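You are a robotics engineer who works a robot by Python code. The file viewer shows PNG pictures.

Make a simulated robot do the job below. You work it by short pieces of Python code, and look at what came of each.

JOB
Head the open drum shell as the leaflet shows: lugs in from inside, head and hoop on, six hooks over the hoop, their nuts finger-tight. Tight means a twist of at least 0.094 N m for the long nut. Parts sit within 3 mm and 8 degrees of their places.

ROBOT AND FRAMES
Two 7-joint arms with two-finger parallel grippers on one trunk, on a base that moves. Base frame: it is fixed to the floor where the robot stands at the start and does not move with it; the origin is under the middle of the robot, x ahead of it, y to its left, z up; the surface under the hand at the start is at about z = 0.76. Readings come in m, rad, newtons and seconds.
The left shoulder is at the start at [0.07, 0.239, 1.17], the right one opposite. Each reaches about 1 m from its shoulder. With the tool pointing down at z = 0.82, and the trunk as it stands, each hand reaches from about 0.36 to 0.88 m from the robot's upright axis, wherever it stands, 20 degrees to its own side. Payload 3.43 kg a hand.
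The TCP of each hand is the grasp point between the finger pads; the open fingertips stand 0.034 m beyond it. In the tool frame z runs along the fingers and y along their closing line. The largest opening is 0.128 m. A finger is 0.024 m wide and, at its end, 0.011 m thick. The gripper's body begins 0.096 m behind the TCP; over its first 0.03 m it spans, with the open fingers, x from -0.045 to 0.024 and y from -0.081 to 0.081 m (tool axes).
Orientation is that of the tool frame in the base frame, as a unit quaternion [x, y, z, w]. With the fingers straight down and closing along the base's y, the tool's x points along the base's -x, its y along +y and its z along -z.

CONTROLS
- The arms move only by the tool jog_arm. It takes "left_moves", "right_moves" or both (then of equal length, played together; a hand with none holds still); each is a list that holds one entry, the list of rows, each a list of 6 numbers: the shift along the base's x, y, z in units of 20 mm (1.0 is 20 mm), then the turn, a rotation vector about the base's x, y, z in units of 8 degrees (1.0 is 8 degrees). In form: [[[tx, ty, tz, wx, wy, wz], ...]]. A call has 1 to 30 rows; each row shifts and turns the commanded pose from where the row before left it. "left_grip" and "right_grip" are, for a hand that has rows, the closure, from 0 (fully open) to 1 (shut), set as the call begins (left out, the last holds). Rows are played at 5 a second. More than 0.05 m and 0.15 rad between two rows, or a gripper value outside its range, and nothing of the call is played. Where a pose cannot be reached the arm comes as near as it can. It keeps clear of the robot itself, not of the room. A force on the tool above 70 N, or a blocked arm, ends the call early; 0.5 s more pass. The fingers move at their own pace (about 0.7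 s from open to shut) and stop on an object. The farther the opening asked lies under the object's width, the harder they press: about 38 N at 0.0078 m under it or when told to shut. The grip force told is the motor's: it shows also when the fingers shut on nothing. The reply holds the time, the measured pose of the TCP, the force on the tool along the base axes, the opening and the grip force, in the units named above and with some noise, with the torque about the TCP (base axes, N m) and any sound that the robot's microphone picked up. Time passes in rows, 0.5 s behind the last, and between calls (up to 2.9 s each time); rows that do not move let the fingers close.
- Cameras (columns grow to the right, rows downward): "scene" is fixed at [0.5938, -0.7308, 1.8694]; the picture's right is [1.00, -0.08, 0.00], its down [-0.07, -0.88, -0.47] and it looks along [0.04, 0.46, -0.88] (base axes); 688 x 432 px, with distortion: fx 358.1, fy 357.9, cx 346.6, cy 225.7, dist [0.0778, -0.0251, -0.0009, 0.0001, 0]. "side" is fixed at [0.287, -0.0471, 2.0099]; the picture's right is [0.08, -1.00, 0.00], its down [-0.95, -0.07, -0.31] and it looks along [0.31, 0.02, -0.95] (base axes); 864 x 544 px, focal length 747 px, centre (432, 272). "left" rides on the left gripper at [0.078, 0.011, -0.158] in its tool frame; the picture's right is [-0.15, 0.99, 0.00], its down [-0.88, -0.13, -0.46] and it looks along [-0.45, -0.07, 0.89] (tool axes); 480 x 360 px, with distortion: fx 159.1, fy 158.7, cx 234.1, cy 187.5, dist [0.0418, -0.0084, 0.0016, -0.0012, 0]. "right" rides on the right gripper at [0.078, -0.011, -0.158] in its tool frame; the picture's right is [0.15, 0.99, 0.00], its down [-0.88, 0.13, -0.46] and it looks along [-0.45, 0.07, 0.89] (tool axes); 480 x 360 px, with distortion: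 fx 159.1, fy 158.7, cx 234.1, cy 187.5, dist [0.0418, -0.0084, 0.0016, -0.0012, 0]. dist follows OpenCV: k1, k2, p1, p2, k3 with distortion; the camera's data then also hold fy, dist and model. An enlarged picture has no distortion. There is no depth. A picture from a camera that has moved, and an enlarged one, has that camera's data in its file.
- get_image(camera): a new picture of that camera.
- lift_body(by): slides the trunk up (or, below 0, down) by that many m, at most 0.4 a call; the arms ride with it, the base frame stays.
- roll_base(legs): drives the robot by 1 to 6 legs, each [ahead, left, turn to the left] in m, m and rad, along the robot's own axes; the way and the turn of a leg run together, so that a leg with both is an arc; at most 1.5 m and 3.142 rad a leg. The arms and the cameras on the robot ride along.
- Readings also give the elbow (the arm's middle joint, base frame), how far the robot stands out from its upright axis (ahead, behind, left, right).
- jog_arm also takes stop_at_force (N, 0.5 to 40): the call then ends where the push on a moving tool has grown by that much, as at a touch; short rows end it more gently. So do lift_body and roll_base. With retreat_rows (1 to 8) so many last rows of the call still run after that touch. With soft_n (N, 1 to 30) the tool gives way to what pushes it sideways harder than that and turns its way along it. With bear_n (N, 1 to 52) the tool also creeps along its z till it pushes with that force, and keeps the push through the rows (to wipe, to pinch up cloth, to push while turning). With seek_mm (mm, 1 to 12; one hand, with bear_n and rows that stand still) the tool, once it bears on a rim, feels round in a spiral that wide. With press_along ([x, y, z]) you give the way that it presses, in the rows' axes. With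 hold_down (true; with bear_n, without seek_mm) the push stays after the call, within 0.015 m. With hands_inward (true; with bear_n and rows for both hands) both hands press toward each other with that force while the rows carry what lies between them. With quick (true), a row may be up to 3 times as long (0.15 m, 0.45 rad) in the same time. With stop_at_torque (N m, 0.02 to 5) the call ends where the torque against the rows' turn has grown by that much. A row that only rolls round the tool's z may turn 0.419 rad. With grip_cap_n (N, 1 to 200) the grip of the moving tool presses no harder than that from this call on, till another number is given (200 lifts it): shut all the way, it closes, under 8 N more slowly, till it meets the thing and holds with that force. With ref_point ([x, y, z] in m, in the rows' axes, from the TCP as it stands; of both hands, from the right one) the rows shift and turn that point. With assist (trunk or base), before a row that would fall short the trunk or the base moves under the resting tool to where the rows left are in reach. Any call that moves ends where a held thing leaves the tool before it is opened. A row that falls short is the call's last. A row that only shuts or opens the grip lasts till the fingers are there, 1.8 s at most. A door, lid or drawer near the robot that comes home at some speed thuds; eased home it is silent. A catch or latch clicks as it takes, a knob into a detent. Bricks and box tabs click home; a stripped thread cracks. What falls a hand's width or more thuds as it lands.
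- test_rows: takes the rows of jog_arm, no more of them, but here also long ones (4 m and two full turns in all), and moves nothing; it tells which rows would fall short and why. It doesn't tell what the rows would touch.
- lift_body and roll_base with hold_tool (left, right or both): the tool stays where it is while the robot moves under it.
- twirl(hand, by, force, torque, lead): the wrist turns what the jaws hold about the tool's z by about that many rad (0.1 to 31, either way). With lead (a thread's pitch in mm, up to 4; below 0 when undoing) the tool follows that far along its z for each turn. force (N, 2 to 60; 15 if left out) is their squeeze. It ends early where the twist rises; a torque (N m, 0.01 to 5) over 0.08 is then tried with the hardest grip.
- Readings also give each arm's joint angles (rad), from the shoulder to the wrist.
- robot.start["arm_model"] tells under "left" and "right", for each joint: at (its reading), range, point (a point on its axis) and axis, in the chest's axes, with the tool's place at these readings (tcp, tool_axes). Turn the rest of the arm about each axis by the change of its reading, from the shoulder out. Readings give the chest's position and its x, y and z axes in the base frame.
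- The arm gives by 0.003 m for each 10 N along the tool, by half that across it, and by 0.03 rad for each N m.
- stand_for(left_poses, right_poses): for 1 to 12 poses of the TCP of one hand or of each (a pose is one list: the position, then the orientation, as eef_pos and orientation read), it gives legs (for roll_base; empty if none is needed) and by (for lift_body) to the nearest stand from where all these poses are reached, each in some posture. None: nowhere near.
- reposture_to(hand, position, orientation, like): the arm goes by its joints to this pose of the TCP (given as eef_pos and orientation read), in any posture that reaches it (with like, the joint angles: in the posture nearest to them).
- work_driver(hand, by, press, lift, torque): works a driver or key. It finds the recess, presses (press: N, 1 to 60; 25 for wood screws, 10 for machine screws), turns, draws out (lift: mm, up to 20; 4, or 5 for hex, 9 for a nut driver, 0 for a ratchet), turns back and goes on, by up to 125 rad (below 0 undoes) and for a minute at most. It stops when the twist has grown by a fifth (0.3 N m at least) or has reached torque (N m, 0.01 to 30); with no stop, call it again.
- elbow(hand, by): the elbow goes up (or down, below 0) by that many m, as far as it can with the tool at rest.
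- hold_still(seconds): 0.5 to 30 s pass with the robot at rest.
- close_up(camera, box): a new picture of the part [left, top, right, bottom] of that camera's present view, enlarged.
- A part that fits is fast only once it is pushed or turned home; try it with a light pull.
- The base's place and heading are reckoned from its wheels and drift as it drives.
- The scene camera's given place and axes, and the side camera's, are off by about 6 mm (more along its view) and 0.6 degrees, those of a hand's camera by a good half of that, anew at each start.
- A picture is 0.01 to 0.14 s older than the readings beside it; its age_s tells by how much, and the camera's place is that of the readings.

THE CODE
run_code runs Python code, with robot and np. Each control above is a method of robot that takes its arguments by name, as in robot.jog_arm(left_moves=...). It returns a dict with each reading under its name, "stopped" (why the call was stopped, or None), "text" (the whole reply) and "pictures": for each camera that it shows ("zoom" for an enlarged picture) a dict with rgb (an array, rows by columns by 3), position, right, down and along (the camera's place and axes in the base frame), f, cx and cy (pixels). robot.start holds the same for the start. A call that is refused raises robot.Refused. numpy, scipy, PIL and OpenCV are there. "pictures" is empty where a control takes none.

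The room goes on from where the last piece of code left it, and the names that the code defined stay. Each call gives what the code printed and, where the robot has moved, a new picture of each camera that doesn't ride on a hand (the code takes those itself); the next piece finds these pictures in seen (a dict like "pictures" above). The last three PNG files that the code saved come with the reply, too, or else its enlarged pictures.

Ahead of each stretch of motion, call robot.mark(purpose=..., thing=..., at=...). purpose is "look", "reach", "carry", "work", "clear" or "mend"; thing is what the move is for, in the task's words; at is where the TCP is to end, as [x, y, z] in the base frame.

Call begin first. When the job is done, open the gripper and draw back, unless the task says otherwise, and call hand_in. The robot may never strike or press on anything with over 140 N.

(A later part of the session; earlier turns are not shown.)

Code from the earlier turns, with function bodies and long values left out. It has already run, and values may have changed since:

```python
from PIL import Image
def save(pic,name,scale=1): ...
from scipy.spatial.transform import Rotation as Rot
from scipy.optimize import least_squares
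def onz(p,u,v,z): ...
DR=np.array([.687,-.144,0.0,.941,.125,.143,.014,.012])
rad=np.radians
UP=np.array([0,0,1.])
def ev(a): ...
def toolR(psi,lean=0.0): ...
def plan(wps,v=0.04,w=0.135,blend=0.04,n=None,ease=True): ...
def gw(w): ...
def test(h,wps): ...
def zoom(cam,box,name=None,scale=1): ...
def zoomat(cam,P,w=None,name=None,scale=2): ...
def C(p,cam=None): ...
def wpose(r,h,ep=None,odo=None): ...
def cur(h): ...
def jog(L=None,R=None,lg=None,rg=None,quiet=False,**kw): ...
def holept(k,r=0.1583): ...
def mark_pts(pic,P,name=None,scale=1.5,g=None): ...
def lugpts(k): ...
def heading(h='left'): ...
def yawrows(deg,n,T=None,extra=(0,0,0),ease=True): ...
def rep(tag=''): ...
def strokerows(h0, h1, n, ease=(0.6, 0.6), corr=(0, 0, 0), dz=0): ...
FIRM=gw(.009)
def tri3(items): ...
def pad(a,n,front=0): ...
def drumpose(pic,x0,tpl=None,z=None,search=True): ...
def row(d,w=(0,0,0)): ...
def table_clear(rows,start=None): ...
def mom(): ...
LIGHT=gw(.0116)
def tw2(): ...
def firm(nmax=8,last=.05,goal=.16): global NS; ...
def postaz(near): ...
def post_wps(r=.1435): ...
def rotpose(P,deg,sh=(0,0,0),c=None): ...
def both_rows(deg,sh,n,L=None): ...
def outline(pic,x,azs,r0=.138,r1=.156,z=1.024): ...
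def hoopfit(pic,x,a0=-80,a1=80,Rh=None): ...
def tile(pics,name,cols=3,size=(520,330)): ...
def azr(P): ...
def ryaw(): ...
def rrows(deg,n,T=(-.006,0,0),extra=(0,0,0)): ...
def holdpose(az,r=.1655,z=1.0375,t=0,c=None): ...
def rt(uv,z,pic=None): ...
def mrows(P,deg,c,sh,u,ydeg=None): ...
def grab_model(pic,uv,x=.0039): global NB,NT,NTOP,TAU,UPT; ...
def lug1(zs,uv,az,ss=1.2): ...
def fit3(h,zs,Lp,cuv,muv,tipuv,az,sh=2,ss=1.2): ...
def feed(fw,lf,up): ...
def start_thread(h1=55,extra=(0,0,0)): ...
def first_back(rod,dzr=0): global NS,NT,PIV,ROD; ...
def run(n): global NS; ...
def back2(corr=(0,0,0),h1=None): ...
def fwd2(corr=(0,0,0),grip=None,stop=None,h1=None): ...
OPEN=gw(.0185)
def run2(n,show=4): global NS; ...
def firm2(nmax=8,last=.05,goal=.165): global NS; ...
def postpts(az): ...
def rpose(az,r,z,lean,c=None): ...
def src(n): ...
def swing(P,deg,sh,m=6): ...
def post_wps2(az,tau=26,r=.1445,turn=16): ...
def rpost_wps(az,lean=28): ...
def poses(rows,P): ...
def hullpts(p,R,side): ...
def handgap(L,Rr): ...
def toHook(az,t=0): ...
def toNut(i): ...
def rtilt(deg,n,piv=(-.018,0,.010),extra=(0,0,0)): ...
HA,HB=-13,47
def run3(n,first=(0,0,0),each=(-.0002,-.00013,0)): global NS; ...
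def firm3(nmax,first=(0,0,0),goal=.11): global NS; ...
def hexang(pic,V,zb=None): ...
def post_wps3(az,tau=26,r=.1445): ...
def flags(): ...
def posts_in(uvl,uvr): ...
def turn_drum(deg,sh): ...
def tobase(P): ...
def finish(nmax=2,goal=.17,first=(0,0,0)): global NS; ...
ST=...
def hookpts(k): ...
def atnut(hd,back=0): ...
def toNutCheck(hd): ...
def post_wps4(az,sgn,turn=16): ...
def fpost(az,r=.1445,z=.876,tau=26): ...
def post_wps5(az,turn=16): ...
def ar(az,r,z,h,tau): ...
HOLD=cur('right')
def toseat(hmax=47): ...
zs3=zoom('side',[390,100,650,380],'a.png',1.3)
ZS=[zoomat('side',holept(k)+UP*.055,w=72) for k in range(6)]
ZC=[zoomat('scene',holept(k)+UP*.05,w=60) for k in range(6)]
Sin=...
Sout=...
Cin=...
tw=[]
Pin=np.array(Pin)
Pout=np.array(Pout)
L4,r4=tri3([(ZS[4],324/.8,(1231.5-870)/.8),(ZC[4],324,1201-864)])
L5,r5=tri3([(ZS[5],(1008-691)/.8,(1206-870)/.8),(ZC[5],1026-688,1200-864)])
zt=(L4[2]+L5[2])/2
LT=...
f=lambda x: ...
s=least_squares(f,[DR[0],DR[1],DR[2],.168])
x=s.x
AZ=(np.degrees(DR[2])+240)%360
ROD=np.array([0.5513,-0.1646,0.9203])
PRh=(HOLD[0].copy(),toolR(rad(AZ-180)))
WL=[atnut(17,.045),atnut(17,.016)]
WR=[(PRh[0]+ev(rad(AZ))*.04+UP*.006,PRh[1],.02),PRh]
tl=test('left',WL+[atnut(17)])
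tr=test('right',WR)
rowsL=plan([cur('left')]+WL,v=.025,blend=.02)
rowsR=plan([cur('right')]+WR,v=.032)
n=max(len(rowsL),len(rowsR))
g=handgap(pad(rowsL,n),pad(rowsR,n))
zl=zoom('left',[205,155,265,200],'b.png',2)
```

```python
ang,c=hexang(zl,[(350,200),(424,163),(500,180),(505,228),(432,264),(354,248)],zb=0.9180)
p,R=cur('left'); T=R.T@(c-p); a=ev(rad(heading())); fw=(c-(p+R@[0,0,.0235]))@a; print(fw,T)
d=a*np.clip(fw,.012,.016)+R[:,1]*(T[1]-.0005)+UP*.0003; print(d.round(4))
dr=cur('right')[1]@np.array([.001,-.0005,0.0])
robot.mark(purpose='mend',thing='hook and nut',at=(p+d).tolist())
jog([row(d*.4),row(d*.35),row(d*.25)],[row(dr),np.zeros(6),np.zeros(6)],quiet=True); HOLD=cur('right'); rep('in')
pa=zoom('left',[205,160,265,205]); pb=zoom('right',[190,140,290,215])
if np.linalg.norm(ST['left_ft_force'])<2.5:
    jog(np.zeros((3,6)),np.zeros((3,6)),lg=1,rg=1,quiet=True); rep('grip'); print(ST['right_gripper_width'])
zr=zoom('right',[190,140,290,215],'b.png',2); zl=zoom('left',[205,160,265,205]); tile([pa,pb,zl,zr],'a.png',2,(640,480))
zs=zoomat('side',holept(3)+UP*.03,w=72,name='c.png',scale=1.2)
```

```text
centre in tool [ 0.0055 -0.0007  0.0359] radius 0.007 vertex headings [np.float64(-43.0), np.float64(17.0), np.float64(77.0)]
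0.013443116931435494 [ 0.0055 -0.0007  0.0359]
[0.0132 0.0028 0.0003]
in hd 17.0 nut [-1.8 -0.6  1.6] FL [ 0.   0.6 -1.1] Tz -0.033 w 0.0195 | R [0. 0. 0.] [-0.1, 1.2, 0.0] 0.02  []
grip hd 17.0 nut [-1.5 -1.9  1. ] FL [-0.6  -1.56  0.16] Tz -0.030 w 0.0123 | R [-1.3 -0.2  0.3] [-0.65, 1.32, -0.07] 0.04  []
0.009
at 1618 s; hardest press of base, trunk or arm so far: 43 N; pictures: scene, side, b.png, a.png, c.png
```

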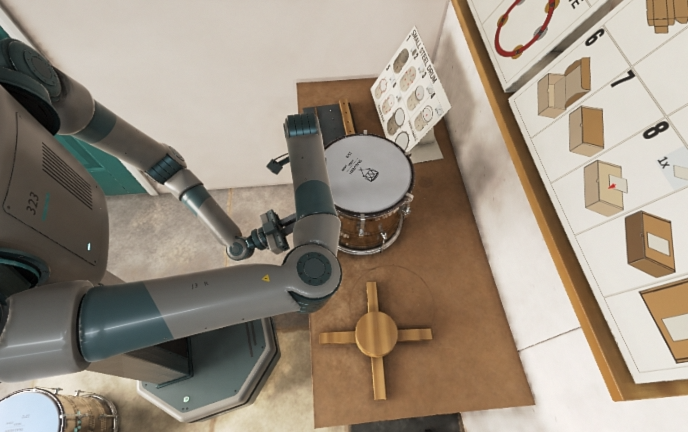

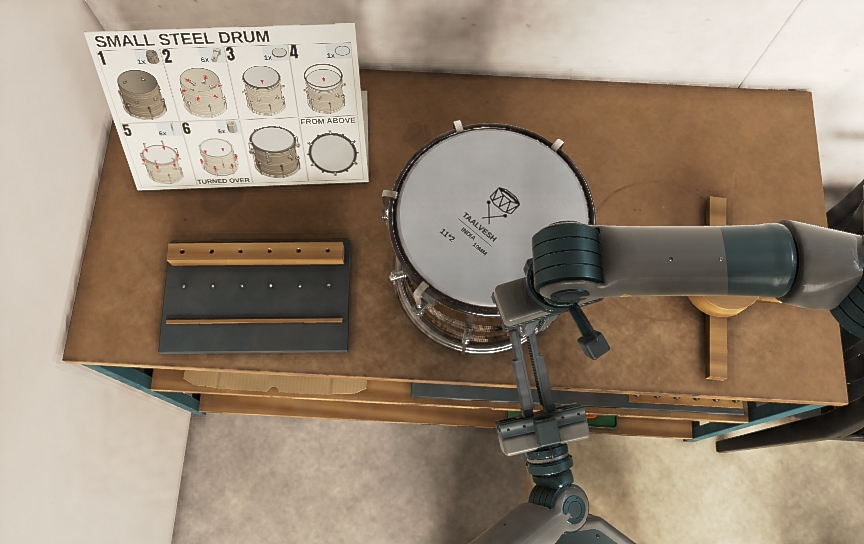

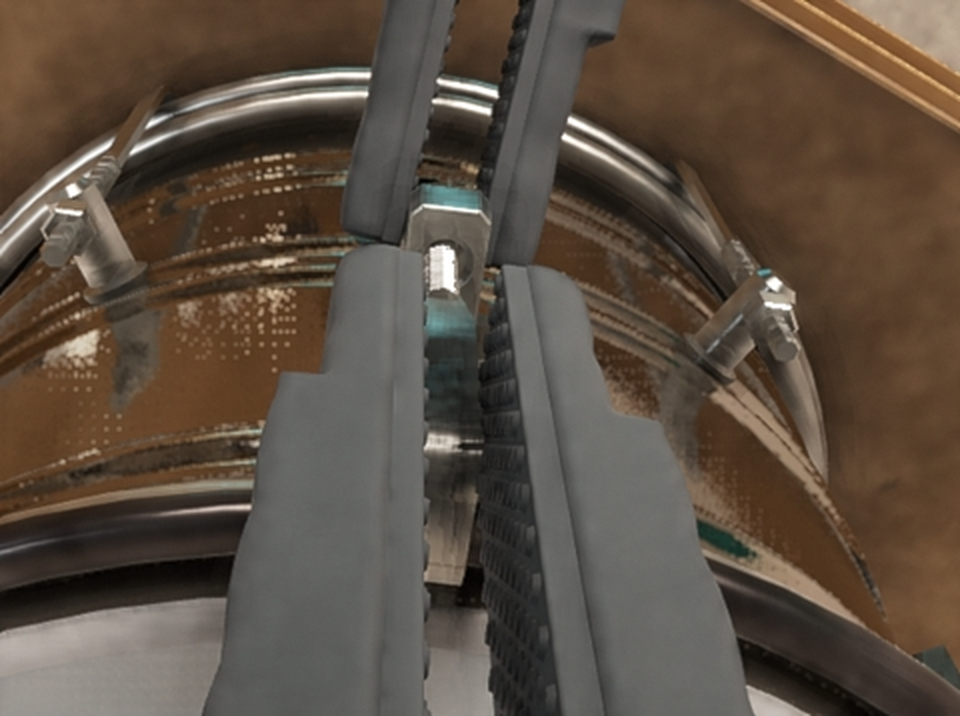

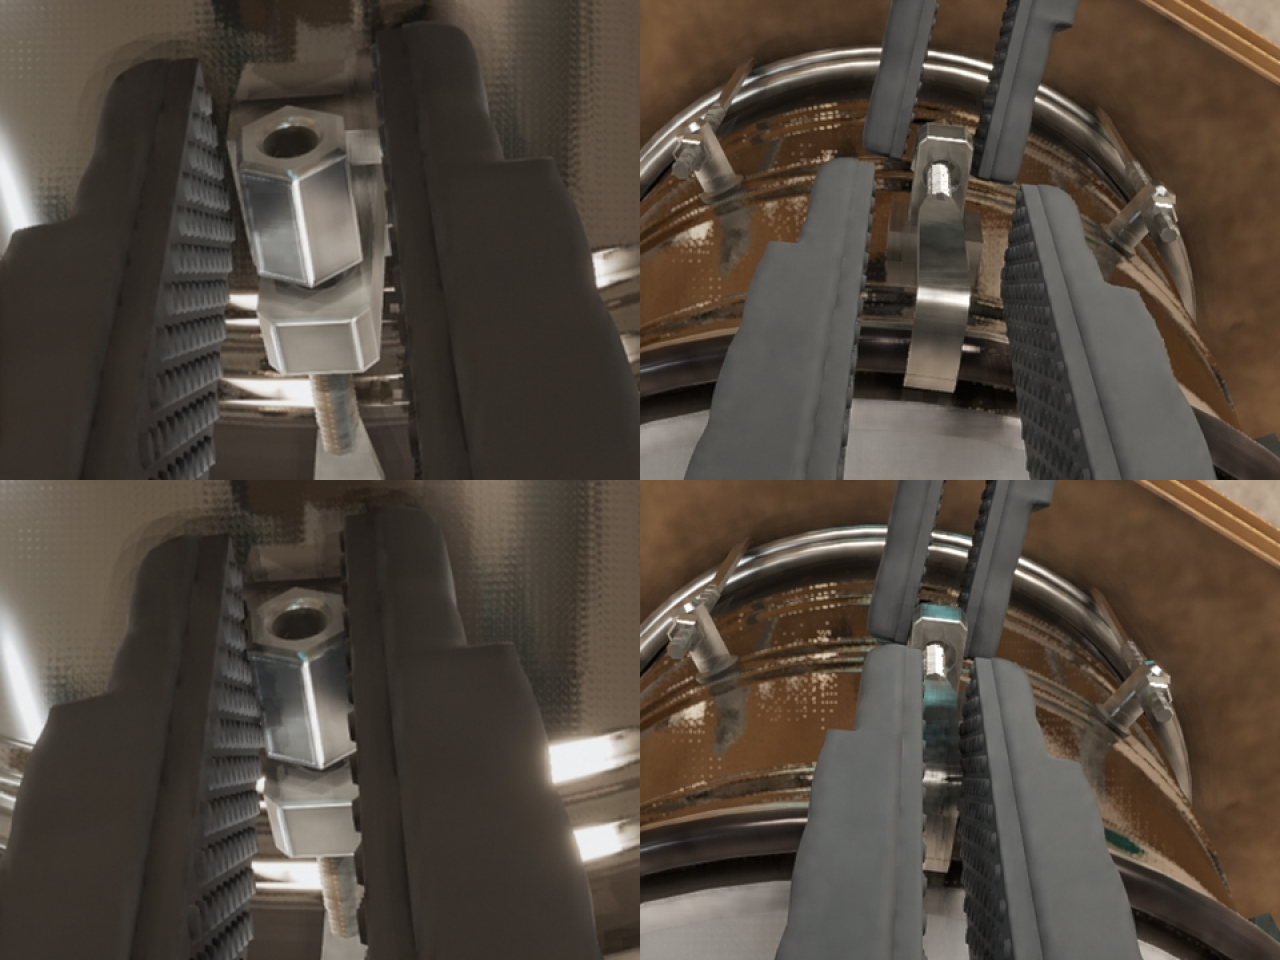

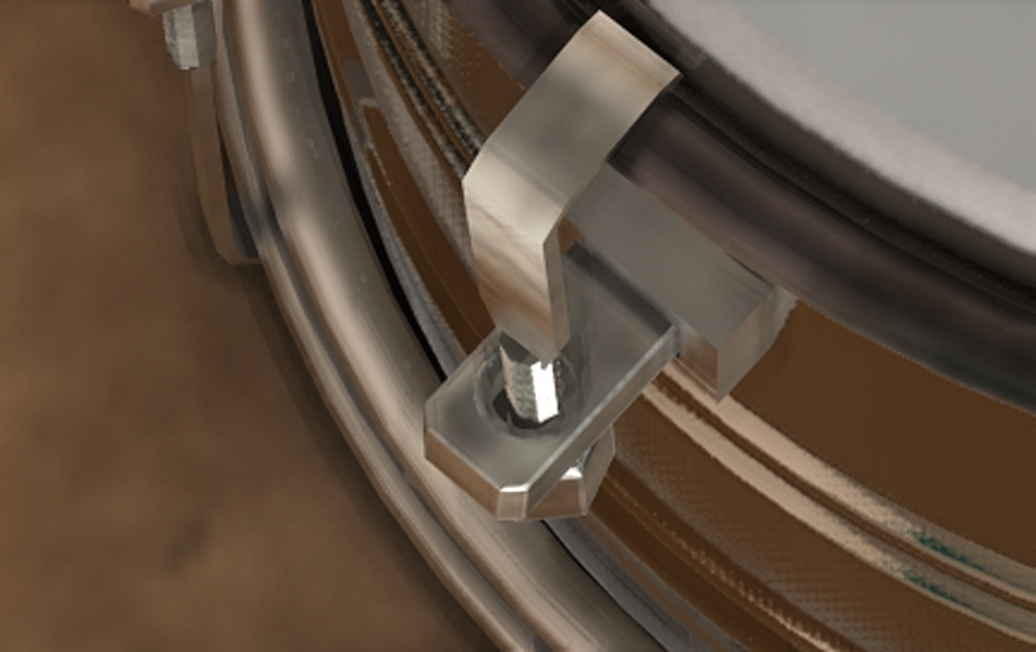

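```python
a=zoom('right',[190,140,290,215]); b=zoom('left',[205,160,265,205]); c=zoom('left',[170,110,310,215]); d=zoom('right',[140,100,340,250])
tile([a,b,c,d],'a.png',2,(640,480))
print(cur('right'),cur('left'),HOLD,ROD,AZ,DR)
```

```text
(array([ 0.5443, -0.1699,  1.0376]), array([[-0.9239, -0.3827, -0.0047],
       [-0.3827,  0.9239,  0.0031],
       [ 0.0031,  0.0047, -1.    ]])) (array([ 0.5277, -0.1732,  0.9148]), array([[ 0.2583, -0.2931,  0.9205],
       [ 0.0826,  0.9561,  0.2813],
       [-0.9625,  0.0034,  0.2712]])) (array([ 0.5456, -0.1697,  1.0373]), array([[-0.9239, -0.3827, -0.0024],
       [-0.3827,  0.9239,  0.0016],
       [ 0.0016,  0.0024, -1.    ]])) [ 0.5513 -0.1646  0.9203] 202.62132646830395 [ 0.6979 -0.1045 -6.9356  0.9409  0.1263  0.1422  0.0125  0.0108]
at 1618 s; hardest press of base, trunk or arm so far: 43 N; pictures: a.png
```

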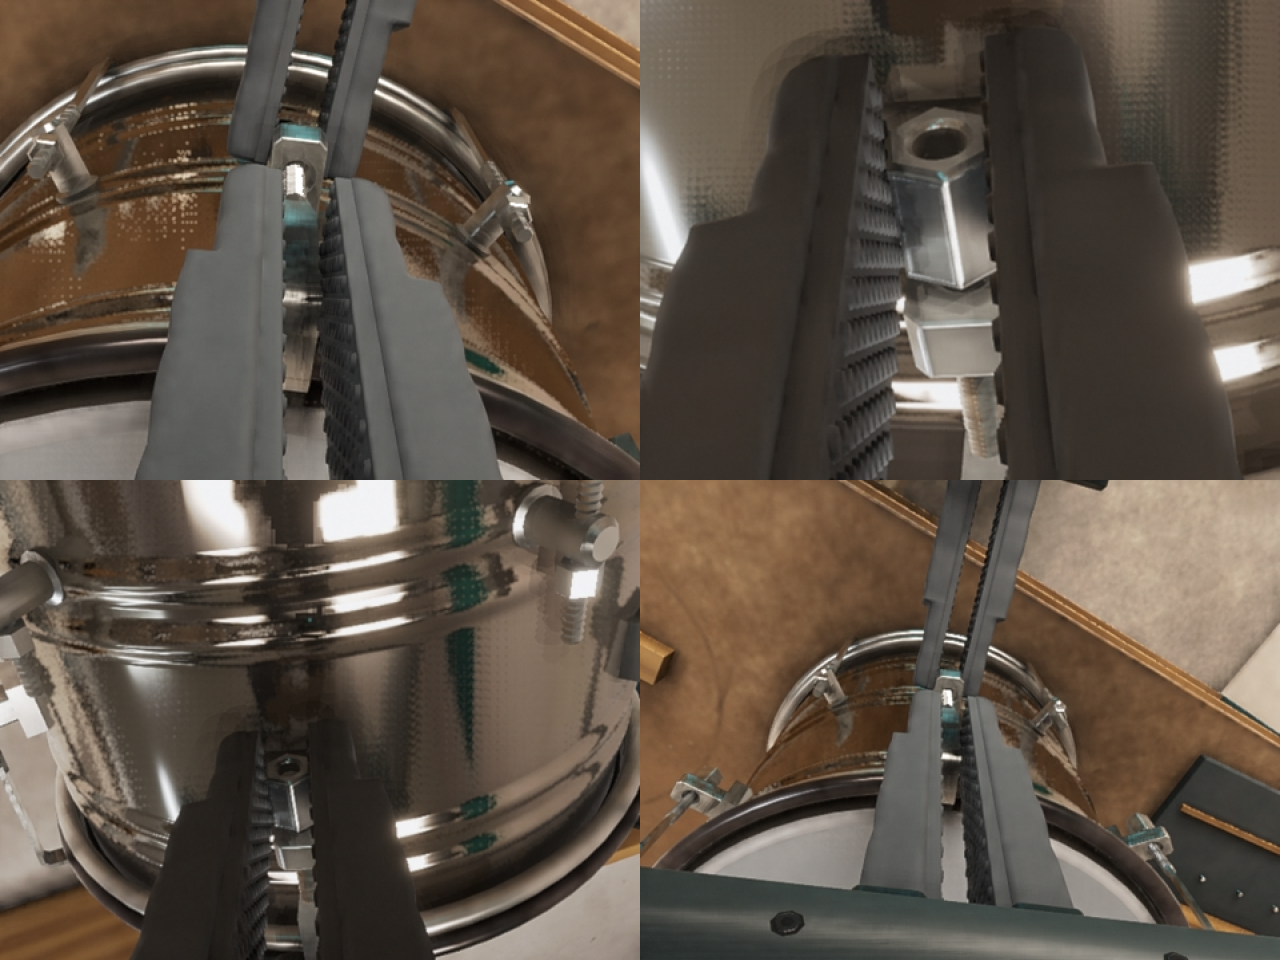

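```python
p,R=cur('right'); TY=R[:,1].copy(); TY[2]=0; TY/=np.linalg.norm(TY); P40=p.copy(); PL40=cur('left')[0].copy()
robot.mark(purpose='mend',thing='hook 4',at=(p+TY*.0025).tolist())
def push(d,n=2):
    rows=np.r_[np.tile(row(TY*d/n),(n,1)),np.zeros((2,6))]
    jog(R=rows,stop_at_force=15,quiet=True)
    F=np.array(ST.get('right_mean force',ST['right_ft_force'])); print('R',((cur('right')[0]-P40)*1000).round(1),'along %.2f'%((cur('right')[0]-P40)@TY*1000),'F',F,'Fy %.1f'%(F@TY),ST['right_ft_torque'],'w',ST['right_gripper_width'],'| L',((cur('left')[0]-PL40)*1000).round(1),ST['left_ft_force'],flags())
    return zoom('right',[190,140,290,215])
z0=a; z1=push(.002,3)
tile([z0,z1],'a.png',2,(800,600))
```

```text
R [-0.1  0.1  0. ] along 0.13 F [ 2.   -3.42  0.07] Fy -3.9 [0.08, -0.01, -0.1] w 0.009 | L [ 0.1 -0.1  0. ] [-2.3, -0.4, 0.3] (None, [])
at 1620 s; hardest press of base, trunk or arm so far: 43 N; pictures: scene, side, a.png
```

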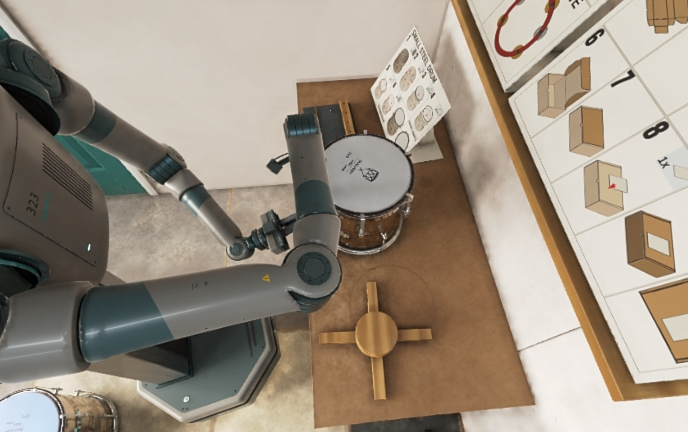

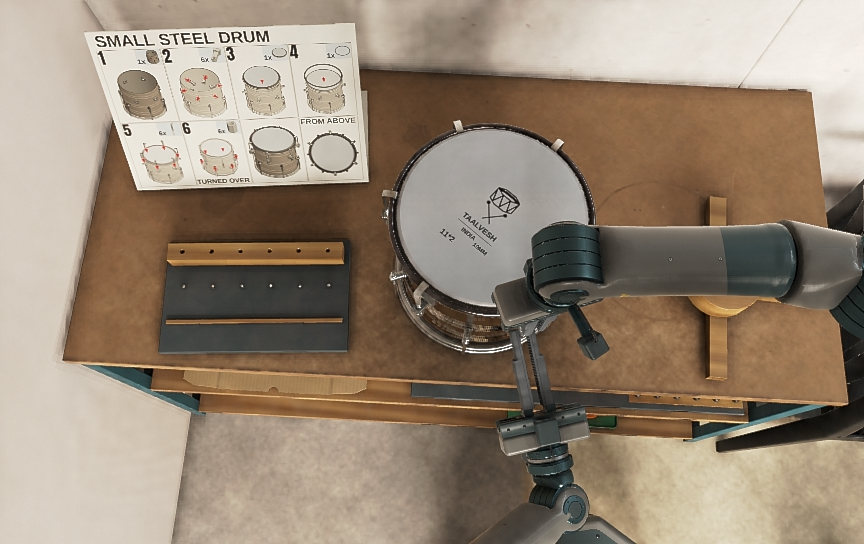

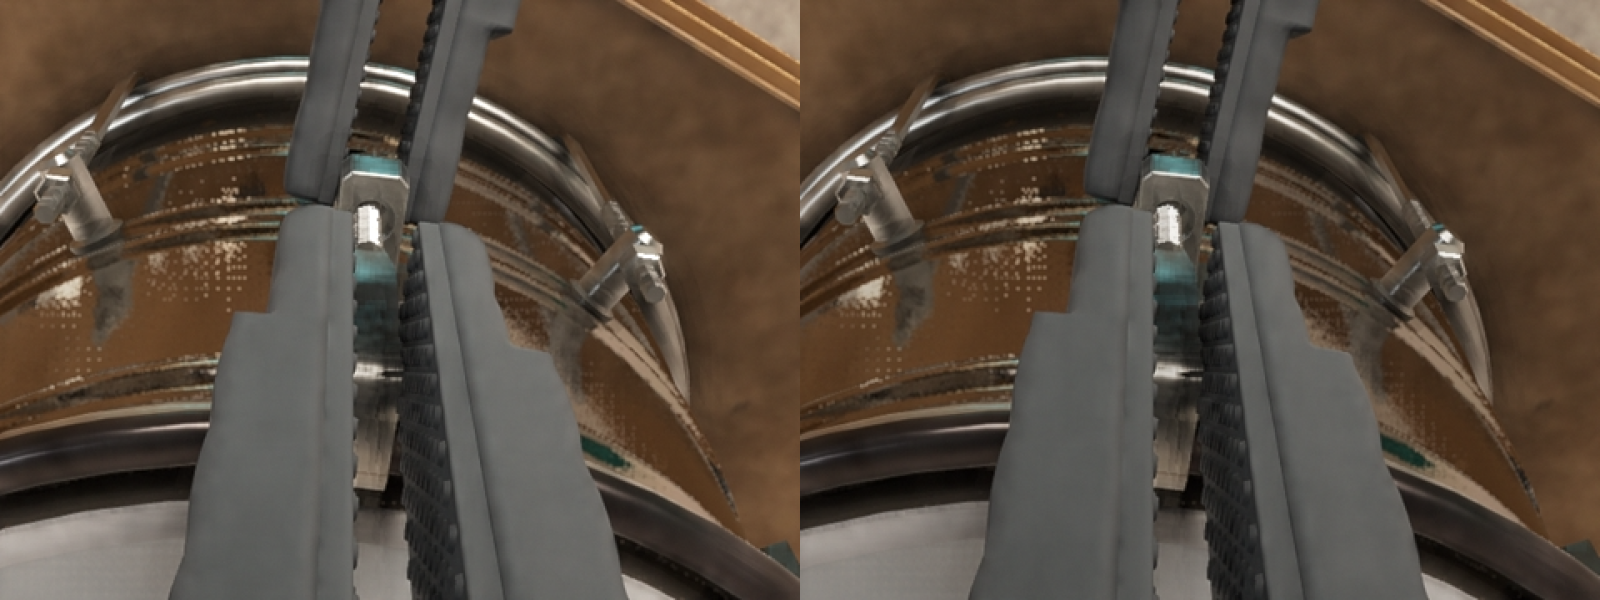

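```python
z2=push(.003,3)
tile([z0,z2],'a.png',2,(800,600))
```

```text
R [ 0.5  0.9 -0.6] along 0.64 F [ 4.02 -7.04  0.01] Fy -8.0 [0.01, 0.0, -0.17] w 0.009 | L [-0.1  0.1  0. ] [-2.5, 0.9, -0.4] (None, [])
at 1621 s; hardest press of base, trunk or arm so far: 43 N; pictures: scene, side, a.png
```

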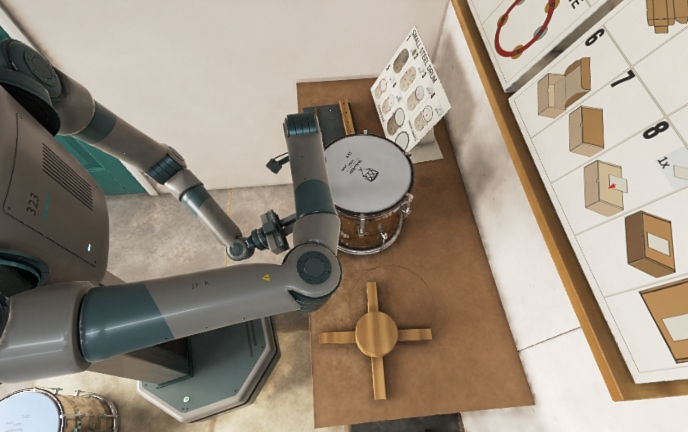

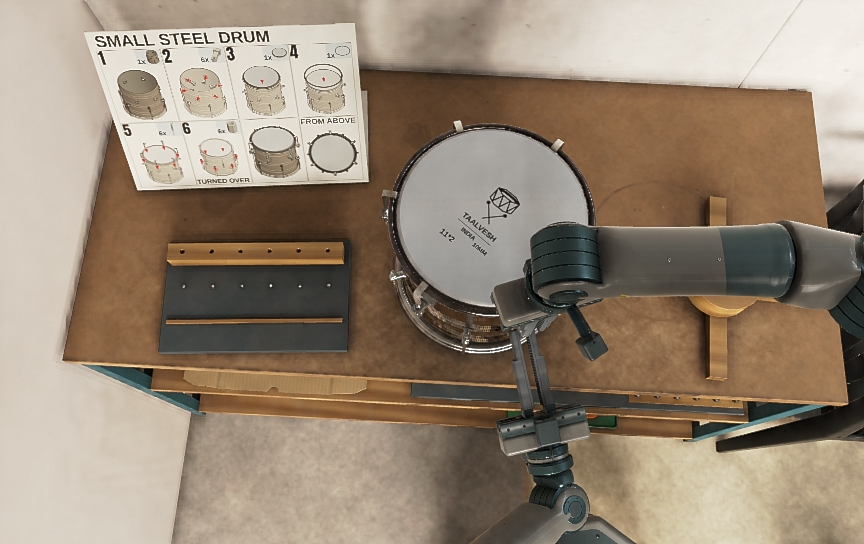

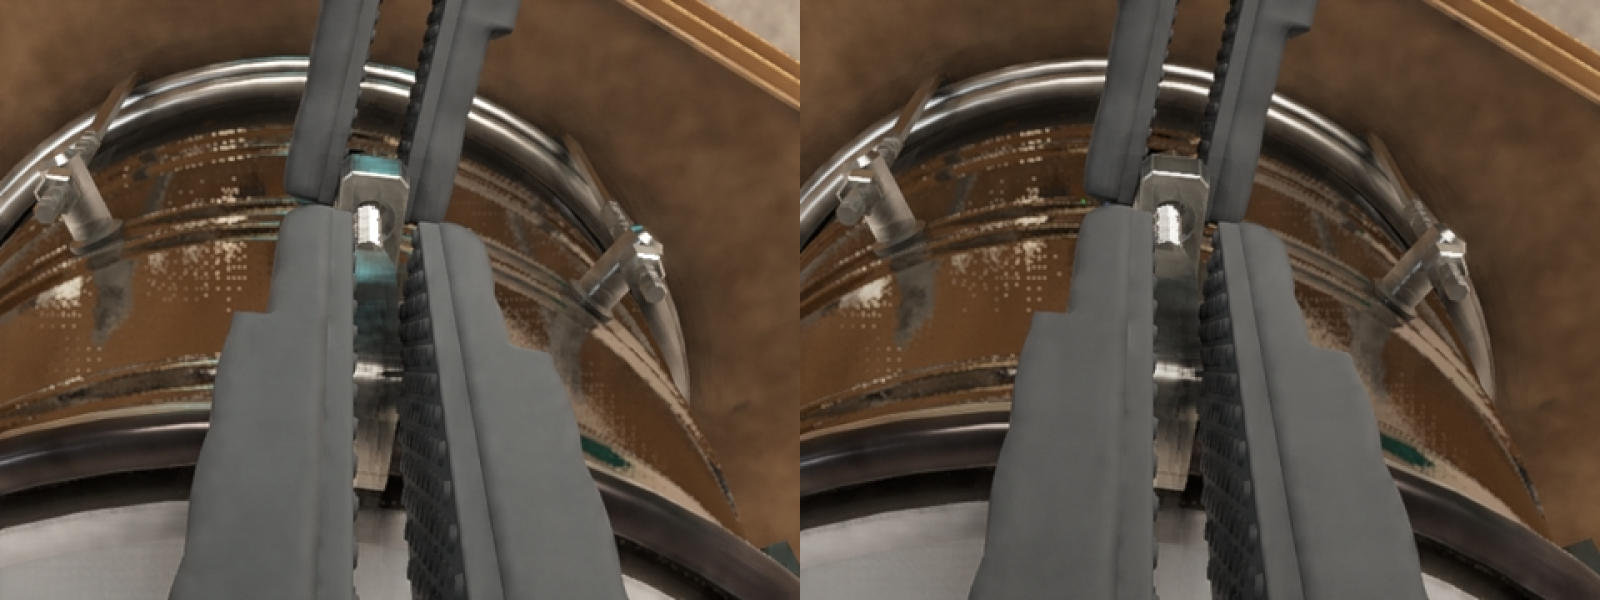

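```python
Lr=np.r_[np.zeros((1,6)),yawrows(-30,5,ease=False),np.zeros((2,6))]
Rr=pad(np.tile(row(-TY*.001),(2,1)),len(Lr))
jog(Lr,Rr,lg=1,stop_at_torque=.45,quiet=True); rep('loosen')
def rstat():
    F=np.array(ST.get('right_mean force',ST['right_ft_force'])); print('   R along %.2f'%((cur('right')[0]-P40)@TY*1000),((cur('right')[0]-P40)*1000).round(1),'Fy %.1f'%(F@TY),F,ST['right_ft_torque'],'w',ST['right_gripper_width'])
rstat()
z3=zoom('right',[190,140,290,215]); b=zoom('left',[205,160,265,205])
tile([z3,b],'a.png',2,(800,600))
```

```text
loosen hd -12.7 nut [-2.7  0.2  1.1] FL [-1.4   2.95 -1.55] Tz 0.161 w 0.0122 | R [-1.   1.  -0.1] [1.55, -4.26, 1.01] -0.22  []
   R along 0.99 [ 0.3  1.2 -0.4] Fy -4.5 [ 1.55 -4.26  1.01] [0.08, 0.06, -0.22] w 0.009
at 1623 s; hardest press of base, trunk or arm so far: 43 N; pictures: scene, side, a.png
```

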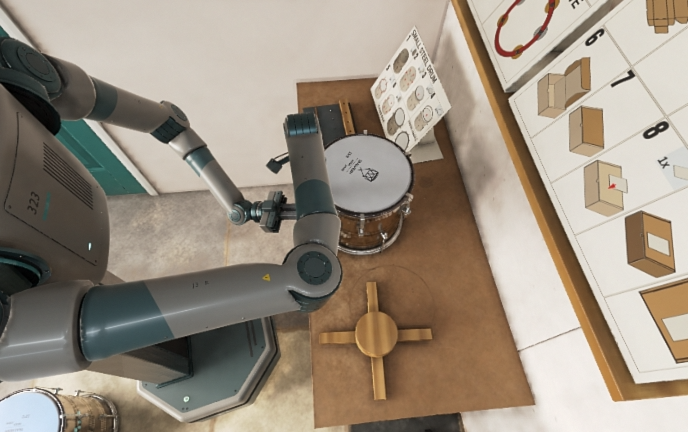

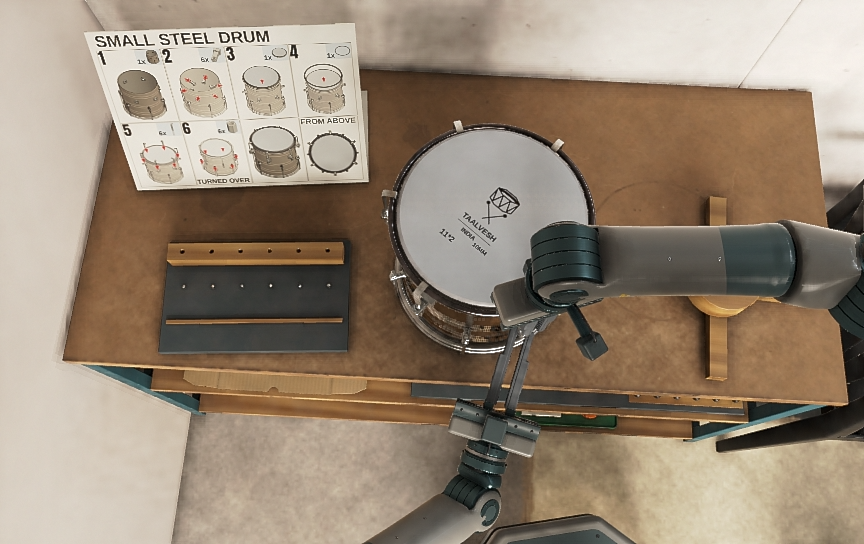

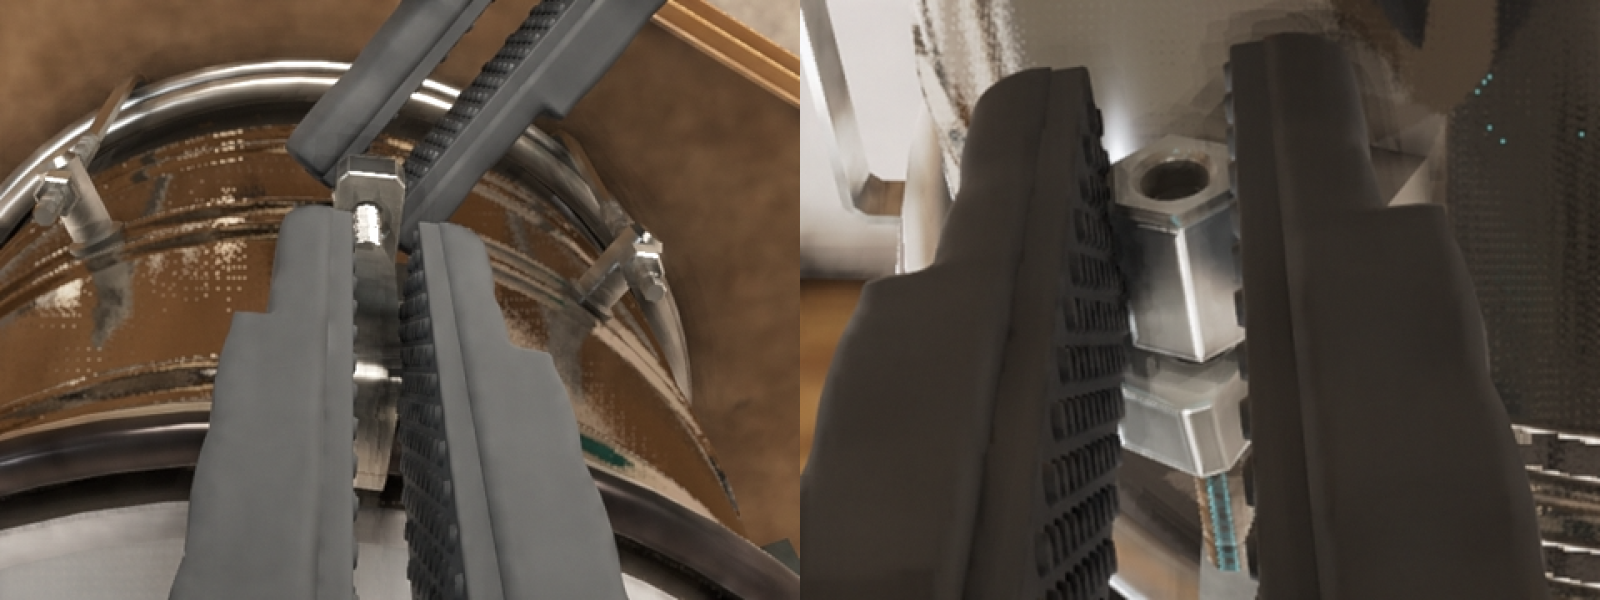

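```python
LOOSE=30
def loosen(first=(0,0,0),grip=None):
    global LOOSE
    h0=heading(); h0=HA if abs(h0-HA)<.8 else h0
    jog(L=np.r_[np.zeros((1,6)),strokerows(h0,HB,8,corr=np.array(first))],lg=OPEN,quiet=True); rep('open fwd'); pa=zoom('left',[205,160,265,205])
    h0=heading(); h0=HB if abs(h0-HB)<.8 else h0
    jog(L=np.r_[np.zeros((2,6)),strokerows(h0,HA,8,corr=np.array([-.0002,-.0001,0])),np.zeros((2,6))],lg=FIRM if grip is None else grip,quiet=True); rep('undo'); rstat(); LOOSE+=60
    return pa
print(OPEN,LIGHT,FIRM)
pa=loosen(first=ev(rad(17))*.0013)
z3=zoom('right',[190,140,290,215]); b=zoom('left',[205,160,265,205])
tile([z0,z3,pa,b],'a.png',2,(800,600))
```

```text
0.85546875 0.909375 0.9296875
open fwd hd 47.2 nut [ 0.2 -1.3  2. ] FL [ 0.2  0.1 -0.2] Tz 0.042 w 0.0181 | R [-1.1  0.8  0.2] [2.1, -0.3, -1.2] -0.02  []
undo hd -13.0 nut [-1.3  0.6  0.5] FL [-1.58  2.63  1.22] Tz 0.109 w 0.0125 | R [-1.2  1.   0.3] [2.75, -3.17, 0.41] -0.15  []
   R along 1.07 [0.1 1.2 0. ] Fy -4.0 [ 2.75 -3.17  0.41] [0.07, 0.01, -0.15] w 0.009
at 1628 s; hardest press of base, trunk or arm so far: 43 N; pictures: scene, side, a.png
```

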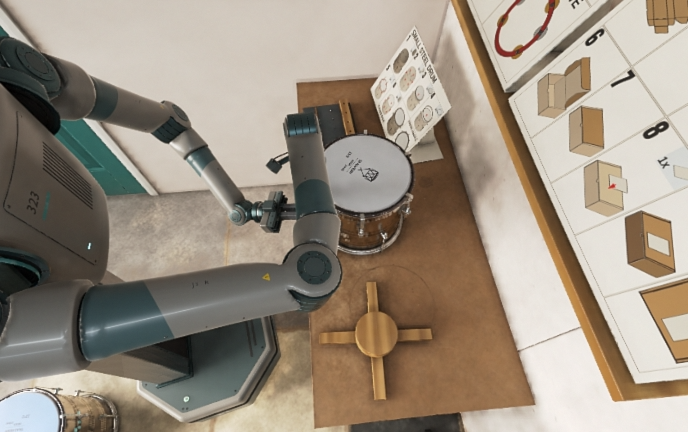

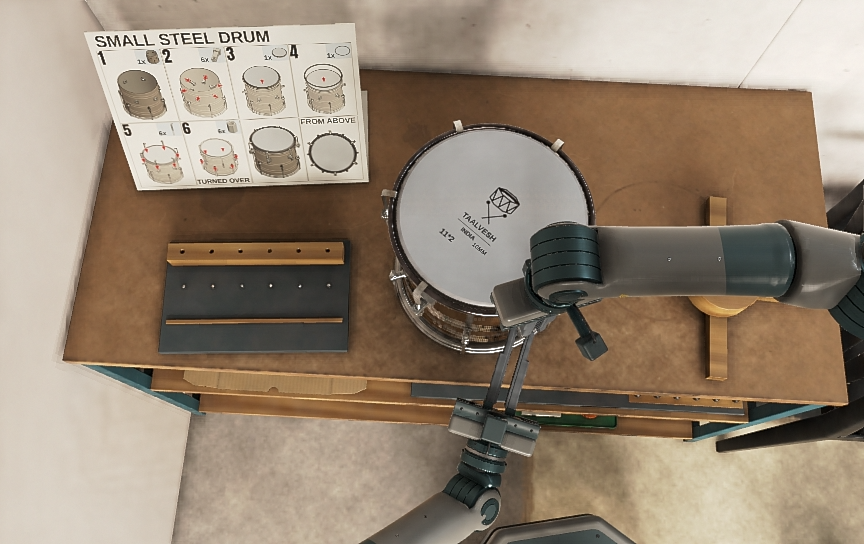

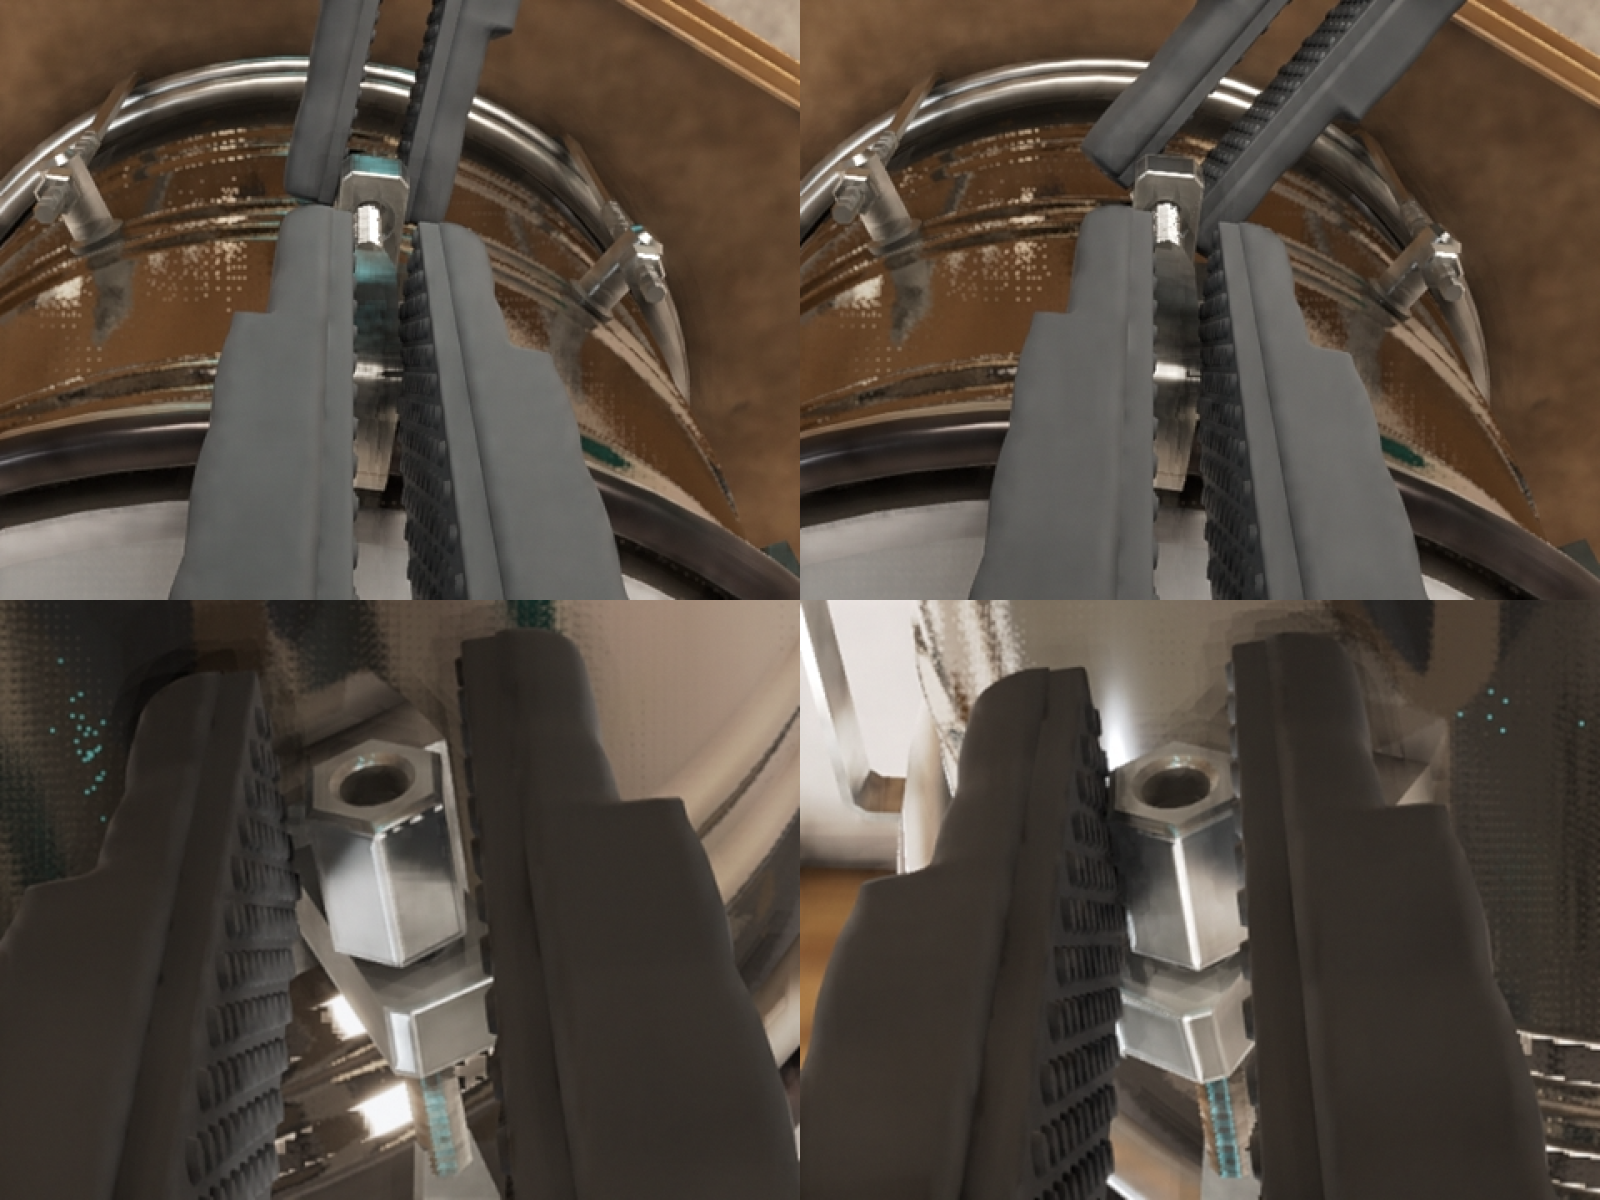

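```python
pa=loosen(); pa=loosen()
z3=zoom('right',[190,140,290,215]); b=zoom('left',[205,160,265,205])
tile([z0,z3,pa,b],'a.png',2,(800,600))
```

```text
open fwd hd 47.2 nut [ 0.4 -1.6  0.8] FL [0.9 0.9 0.3] Tz 0.011 w 0.0185 | R [-1.6  2.9  0. ] [3.0, 1.9, 0.0] 0.02  []
undo hd -12.7 nut [-1.3  0.9  1. ] FL [-1.03  3.74  1.46] Tz 0.031 w 0.0125 | R [-1.7  2.8  0.1] [3.0, -1.09, 0.91] -0.1  []
   R along 2.92 [-0.4  3.  -0.2] Fy -2.2 [ 3.   -1.09  0.91] [-0.01, -0.12, -0.1] w 0.009
open fwd hd 47.1 nut [ 0.5 -1.5  0.1] FL [0.6 0.2 0.4] Tz -0.003 w 0.0185 | R [-1.7  2.9  0.1] [3.5, 1.7, 1.0] 0.03  []
undo hd -12.6 nut [-1.7 -0.4 -0.3] FL [ 2.42  3.61 -0.07] Tz 0.066 w 0.0124 | R [-1.7  2.8  0.2] [2.16, -1.16, 1.24] -0.09  []
   R along 2.92 [-0.4  3.  -0.1] Fy -1.9 [ 2.16 -1.16  1.24] [-0.01, 0.01, -0.09] w 0.009
at 1640 s; hardest press of base, trunk or arm so far: 43 N; pictures: scene, side, a.png
```

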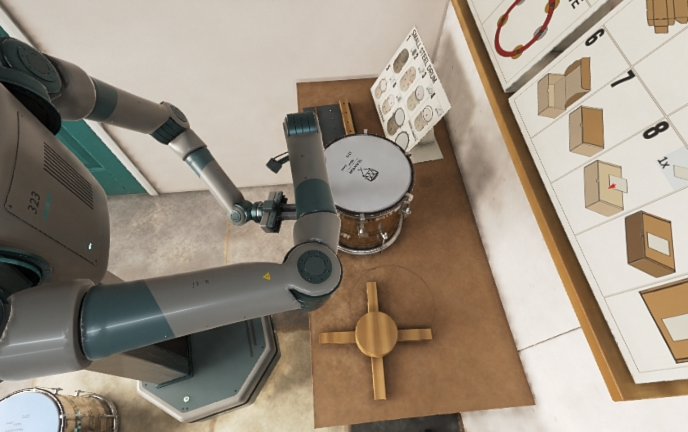

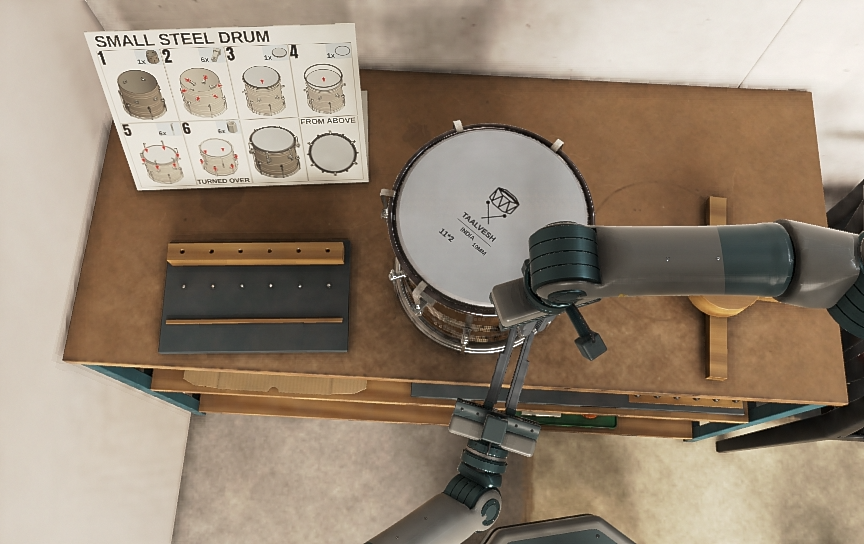

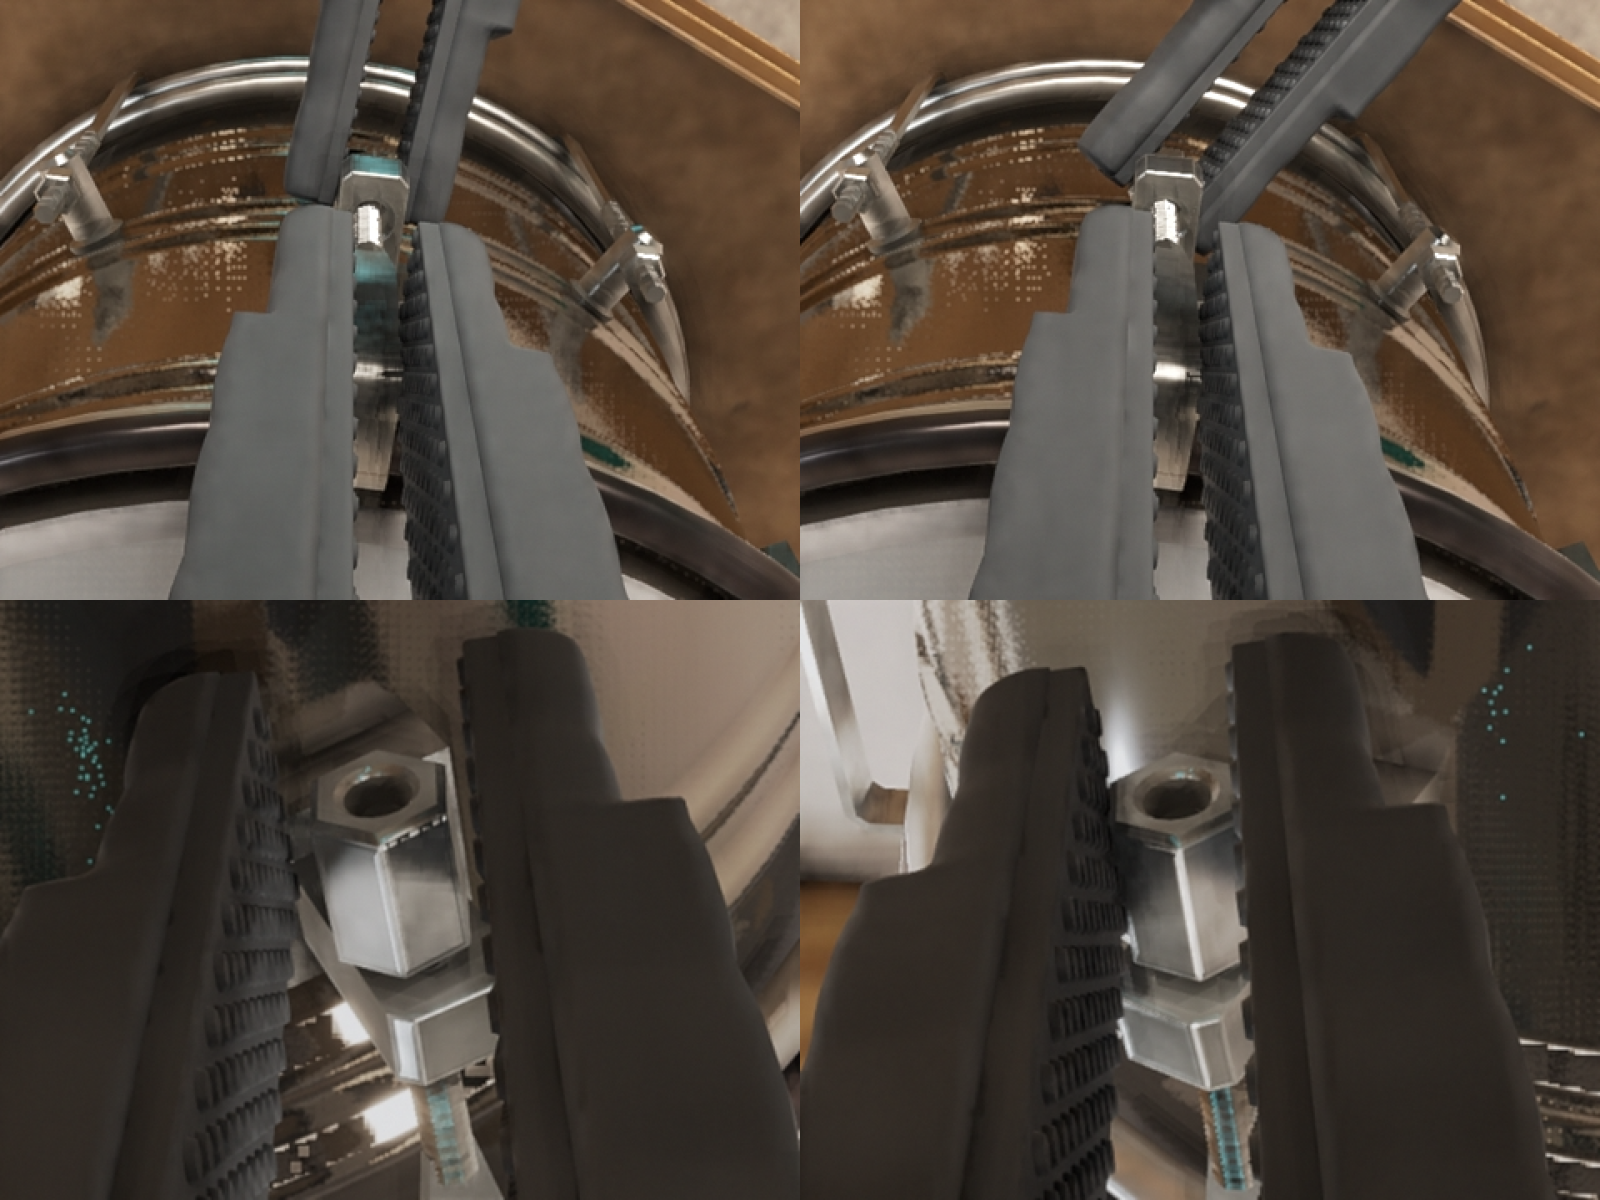

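```python
zs=zoomat('side',np.r_[DR[:2],1.02],w=250)
x=drumpose(zs,DR,search=False); print(DR[:2],np.degrees(DR[2]))
d=x-DR[:3]; o=ev(rad(AZ)); t=np.cross(UP,o); print('drum move at hook, t mm',(np.r_[d[:2],0]@t+d[2]*.15)*1000)
p,R=cur('right'); print(Rot.from_matrix(R@HOLD[1].T).as_rotvec(degrees=True), Rot.from_matrix(wpose(z0['st'],'right')[1]@HOLD[1].T).as_rotvec(degrees=True))
save(zs,'b.png',1)
A=np.asarray(z0['rgb']).astype(np.uint8); B=np.asarray(z3['rgb']).astype(np.uint8); print(A.shape)
Image.fromarray(np.dstack([A[...,1],B[...,1],B[...,1]])).resize((1440,1080)).save('a.png')
```

```text
drum [ 0.6993 -0.1029] deg -398.94 corr 0.99
[ 0.6979 -0.1045] -397.37867353169605
drum move at hook, t mm -4.968893706517996
[-0.1128 -0.022  -0.3372] [ 0.09    0.1347 -0.    ]
(358, 480, 3)
at 1640 s; hardest press of base, trunk or arm so far: 43 N; pictures: b.png, a.png
```

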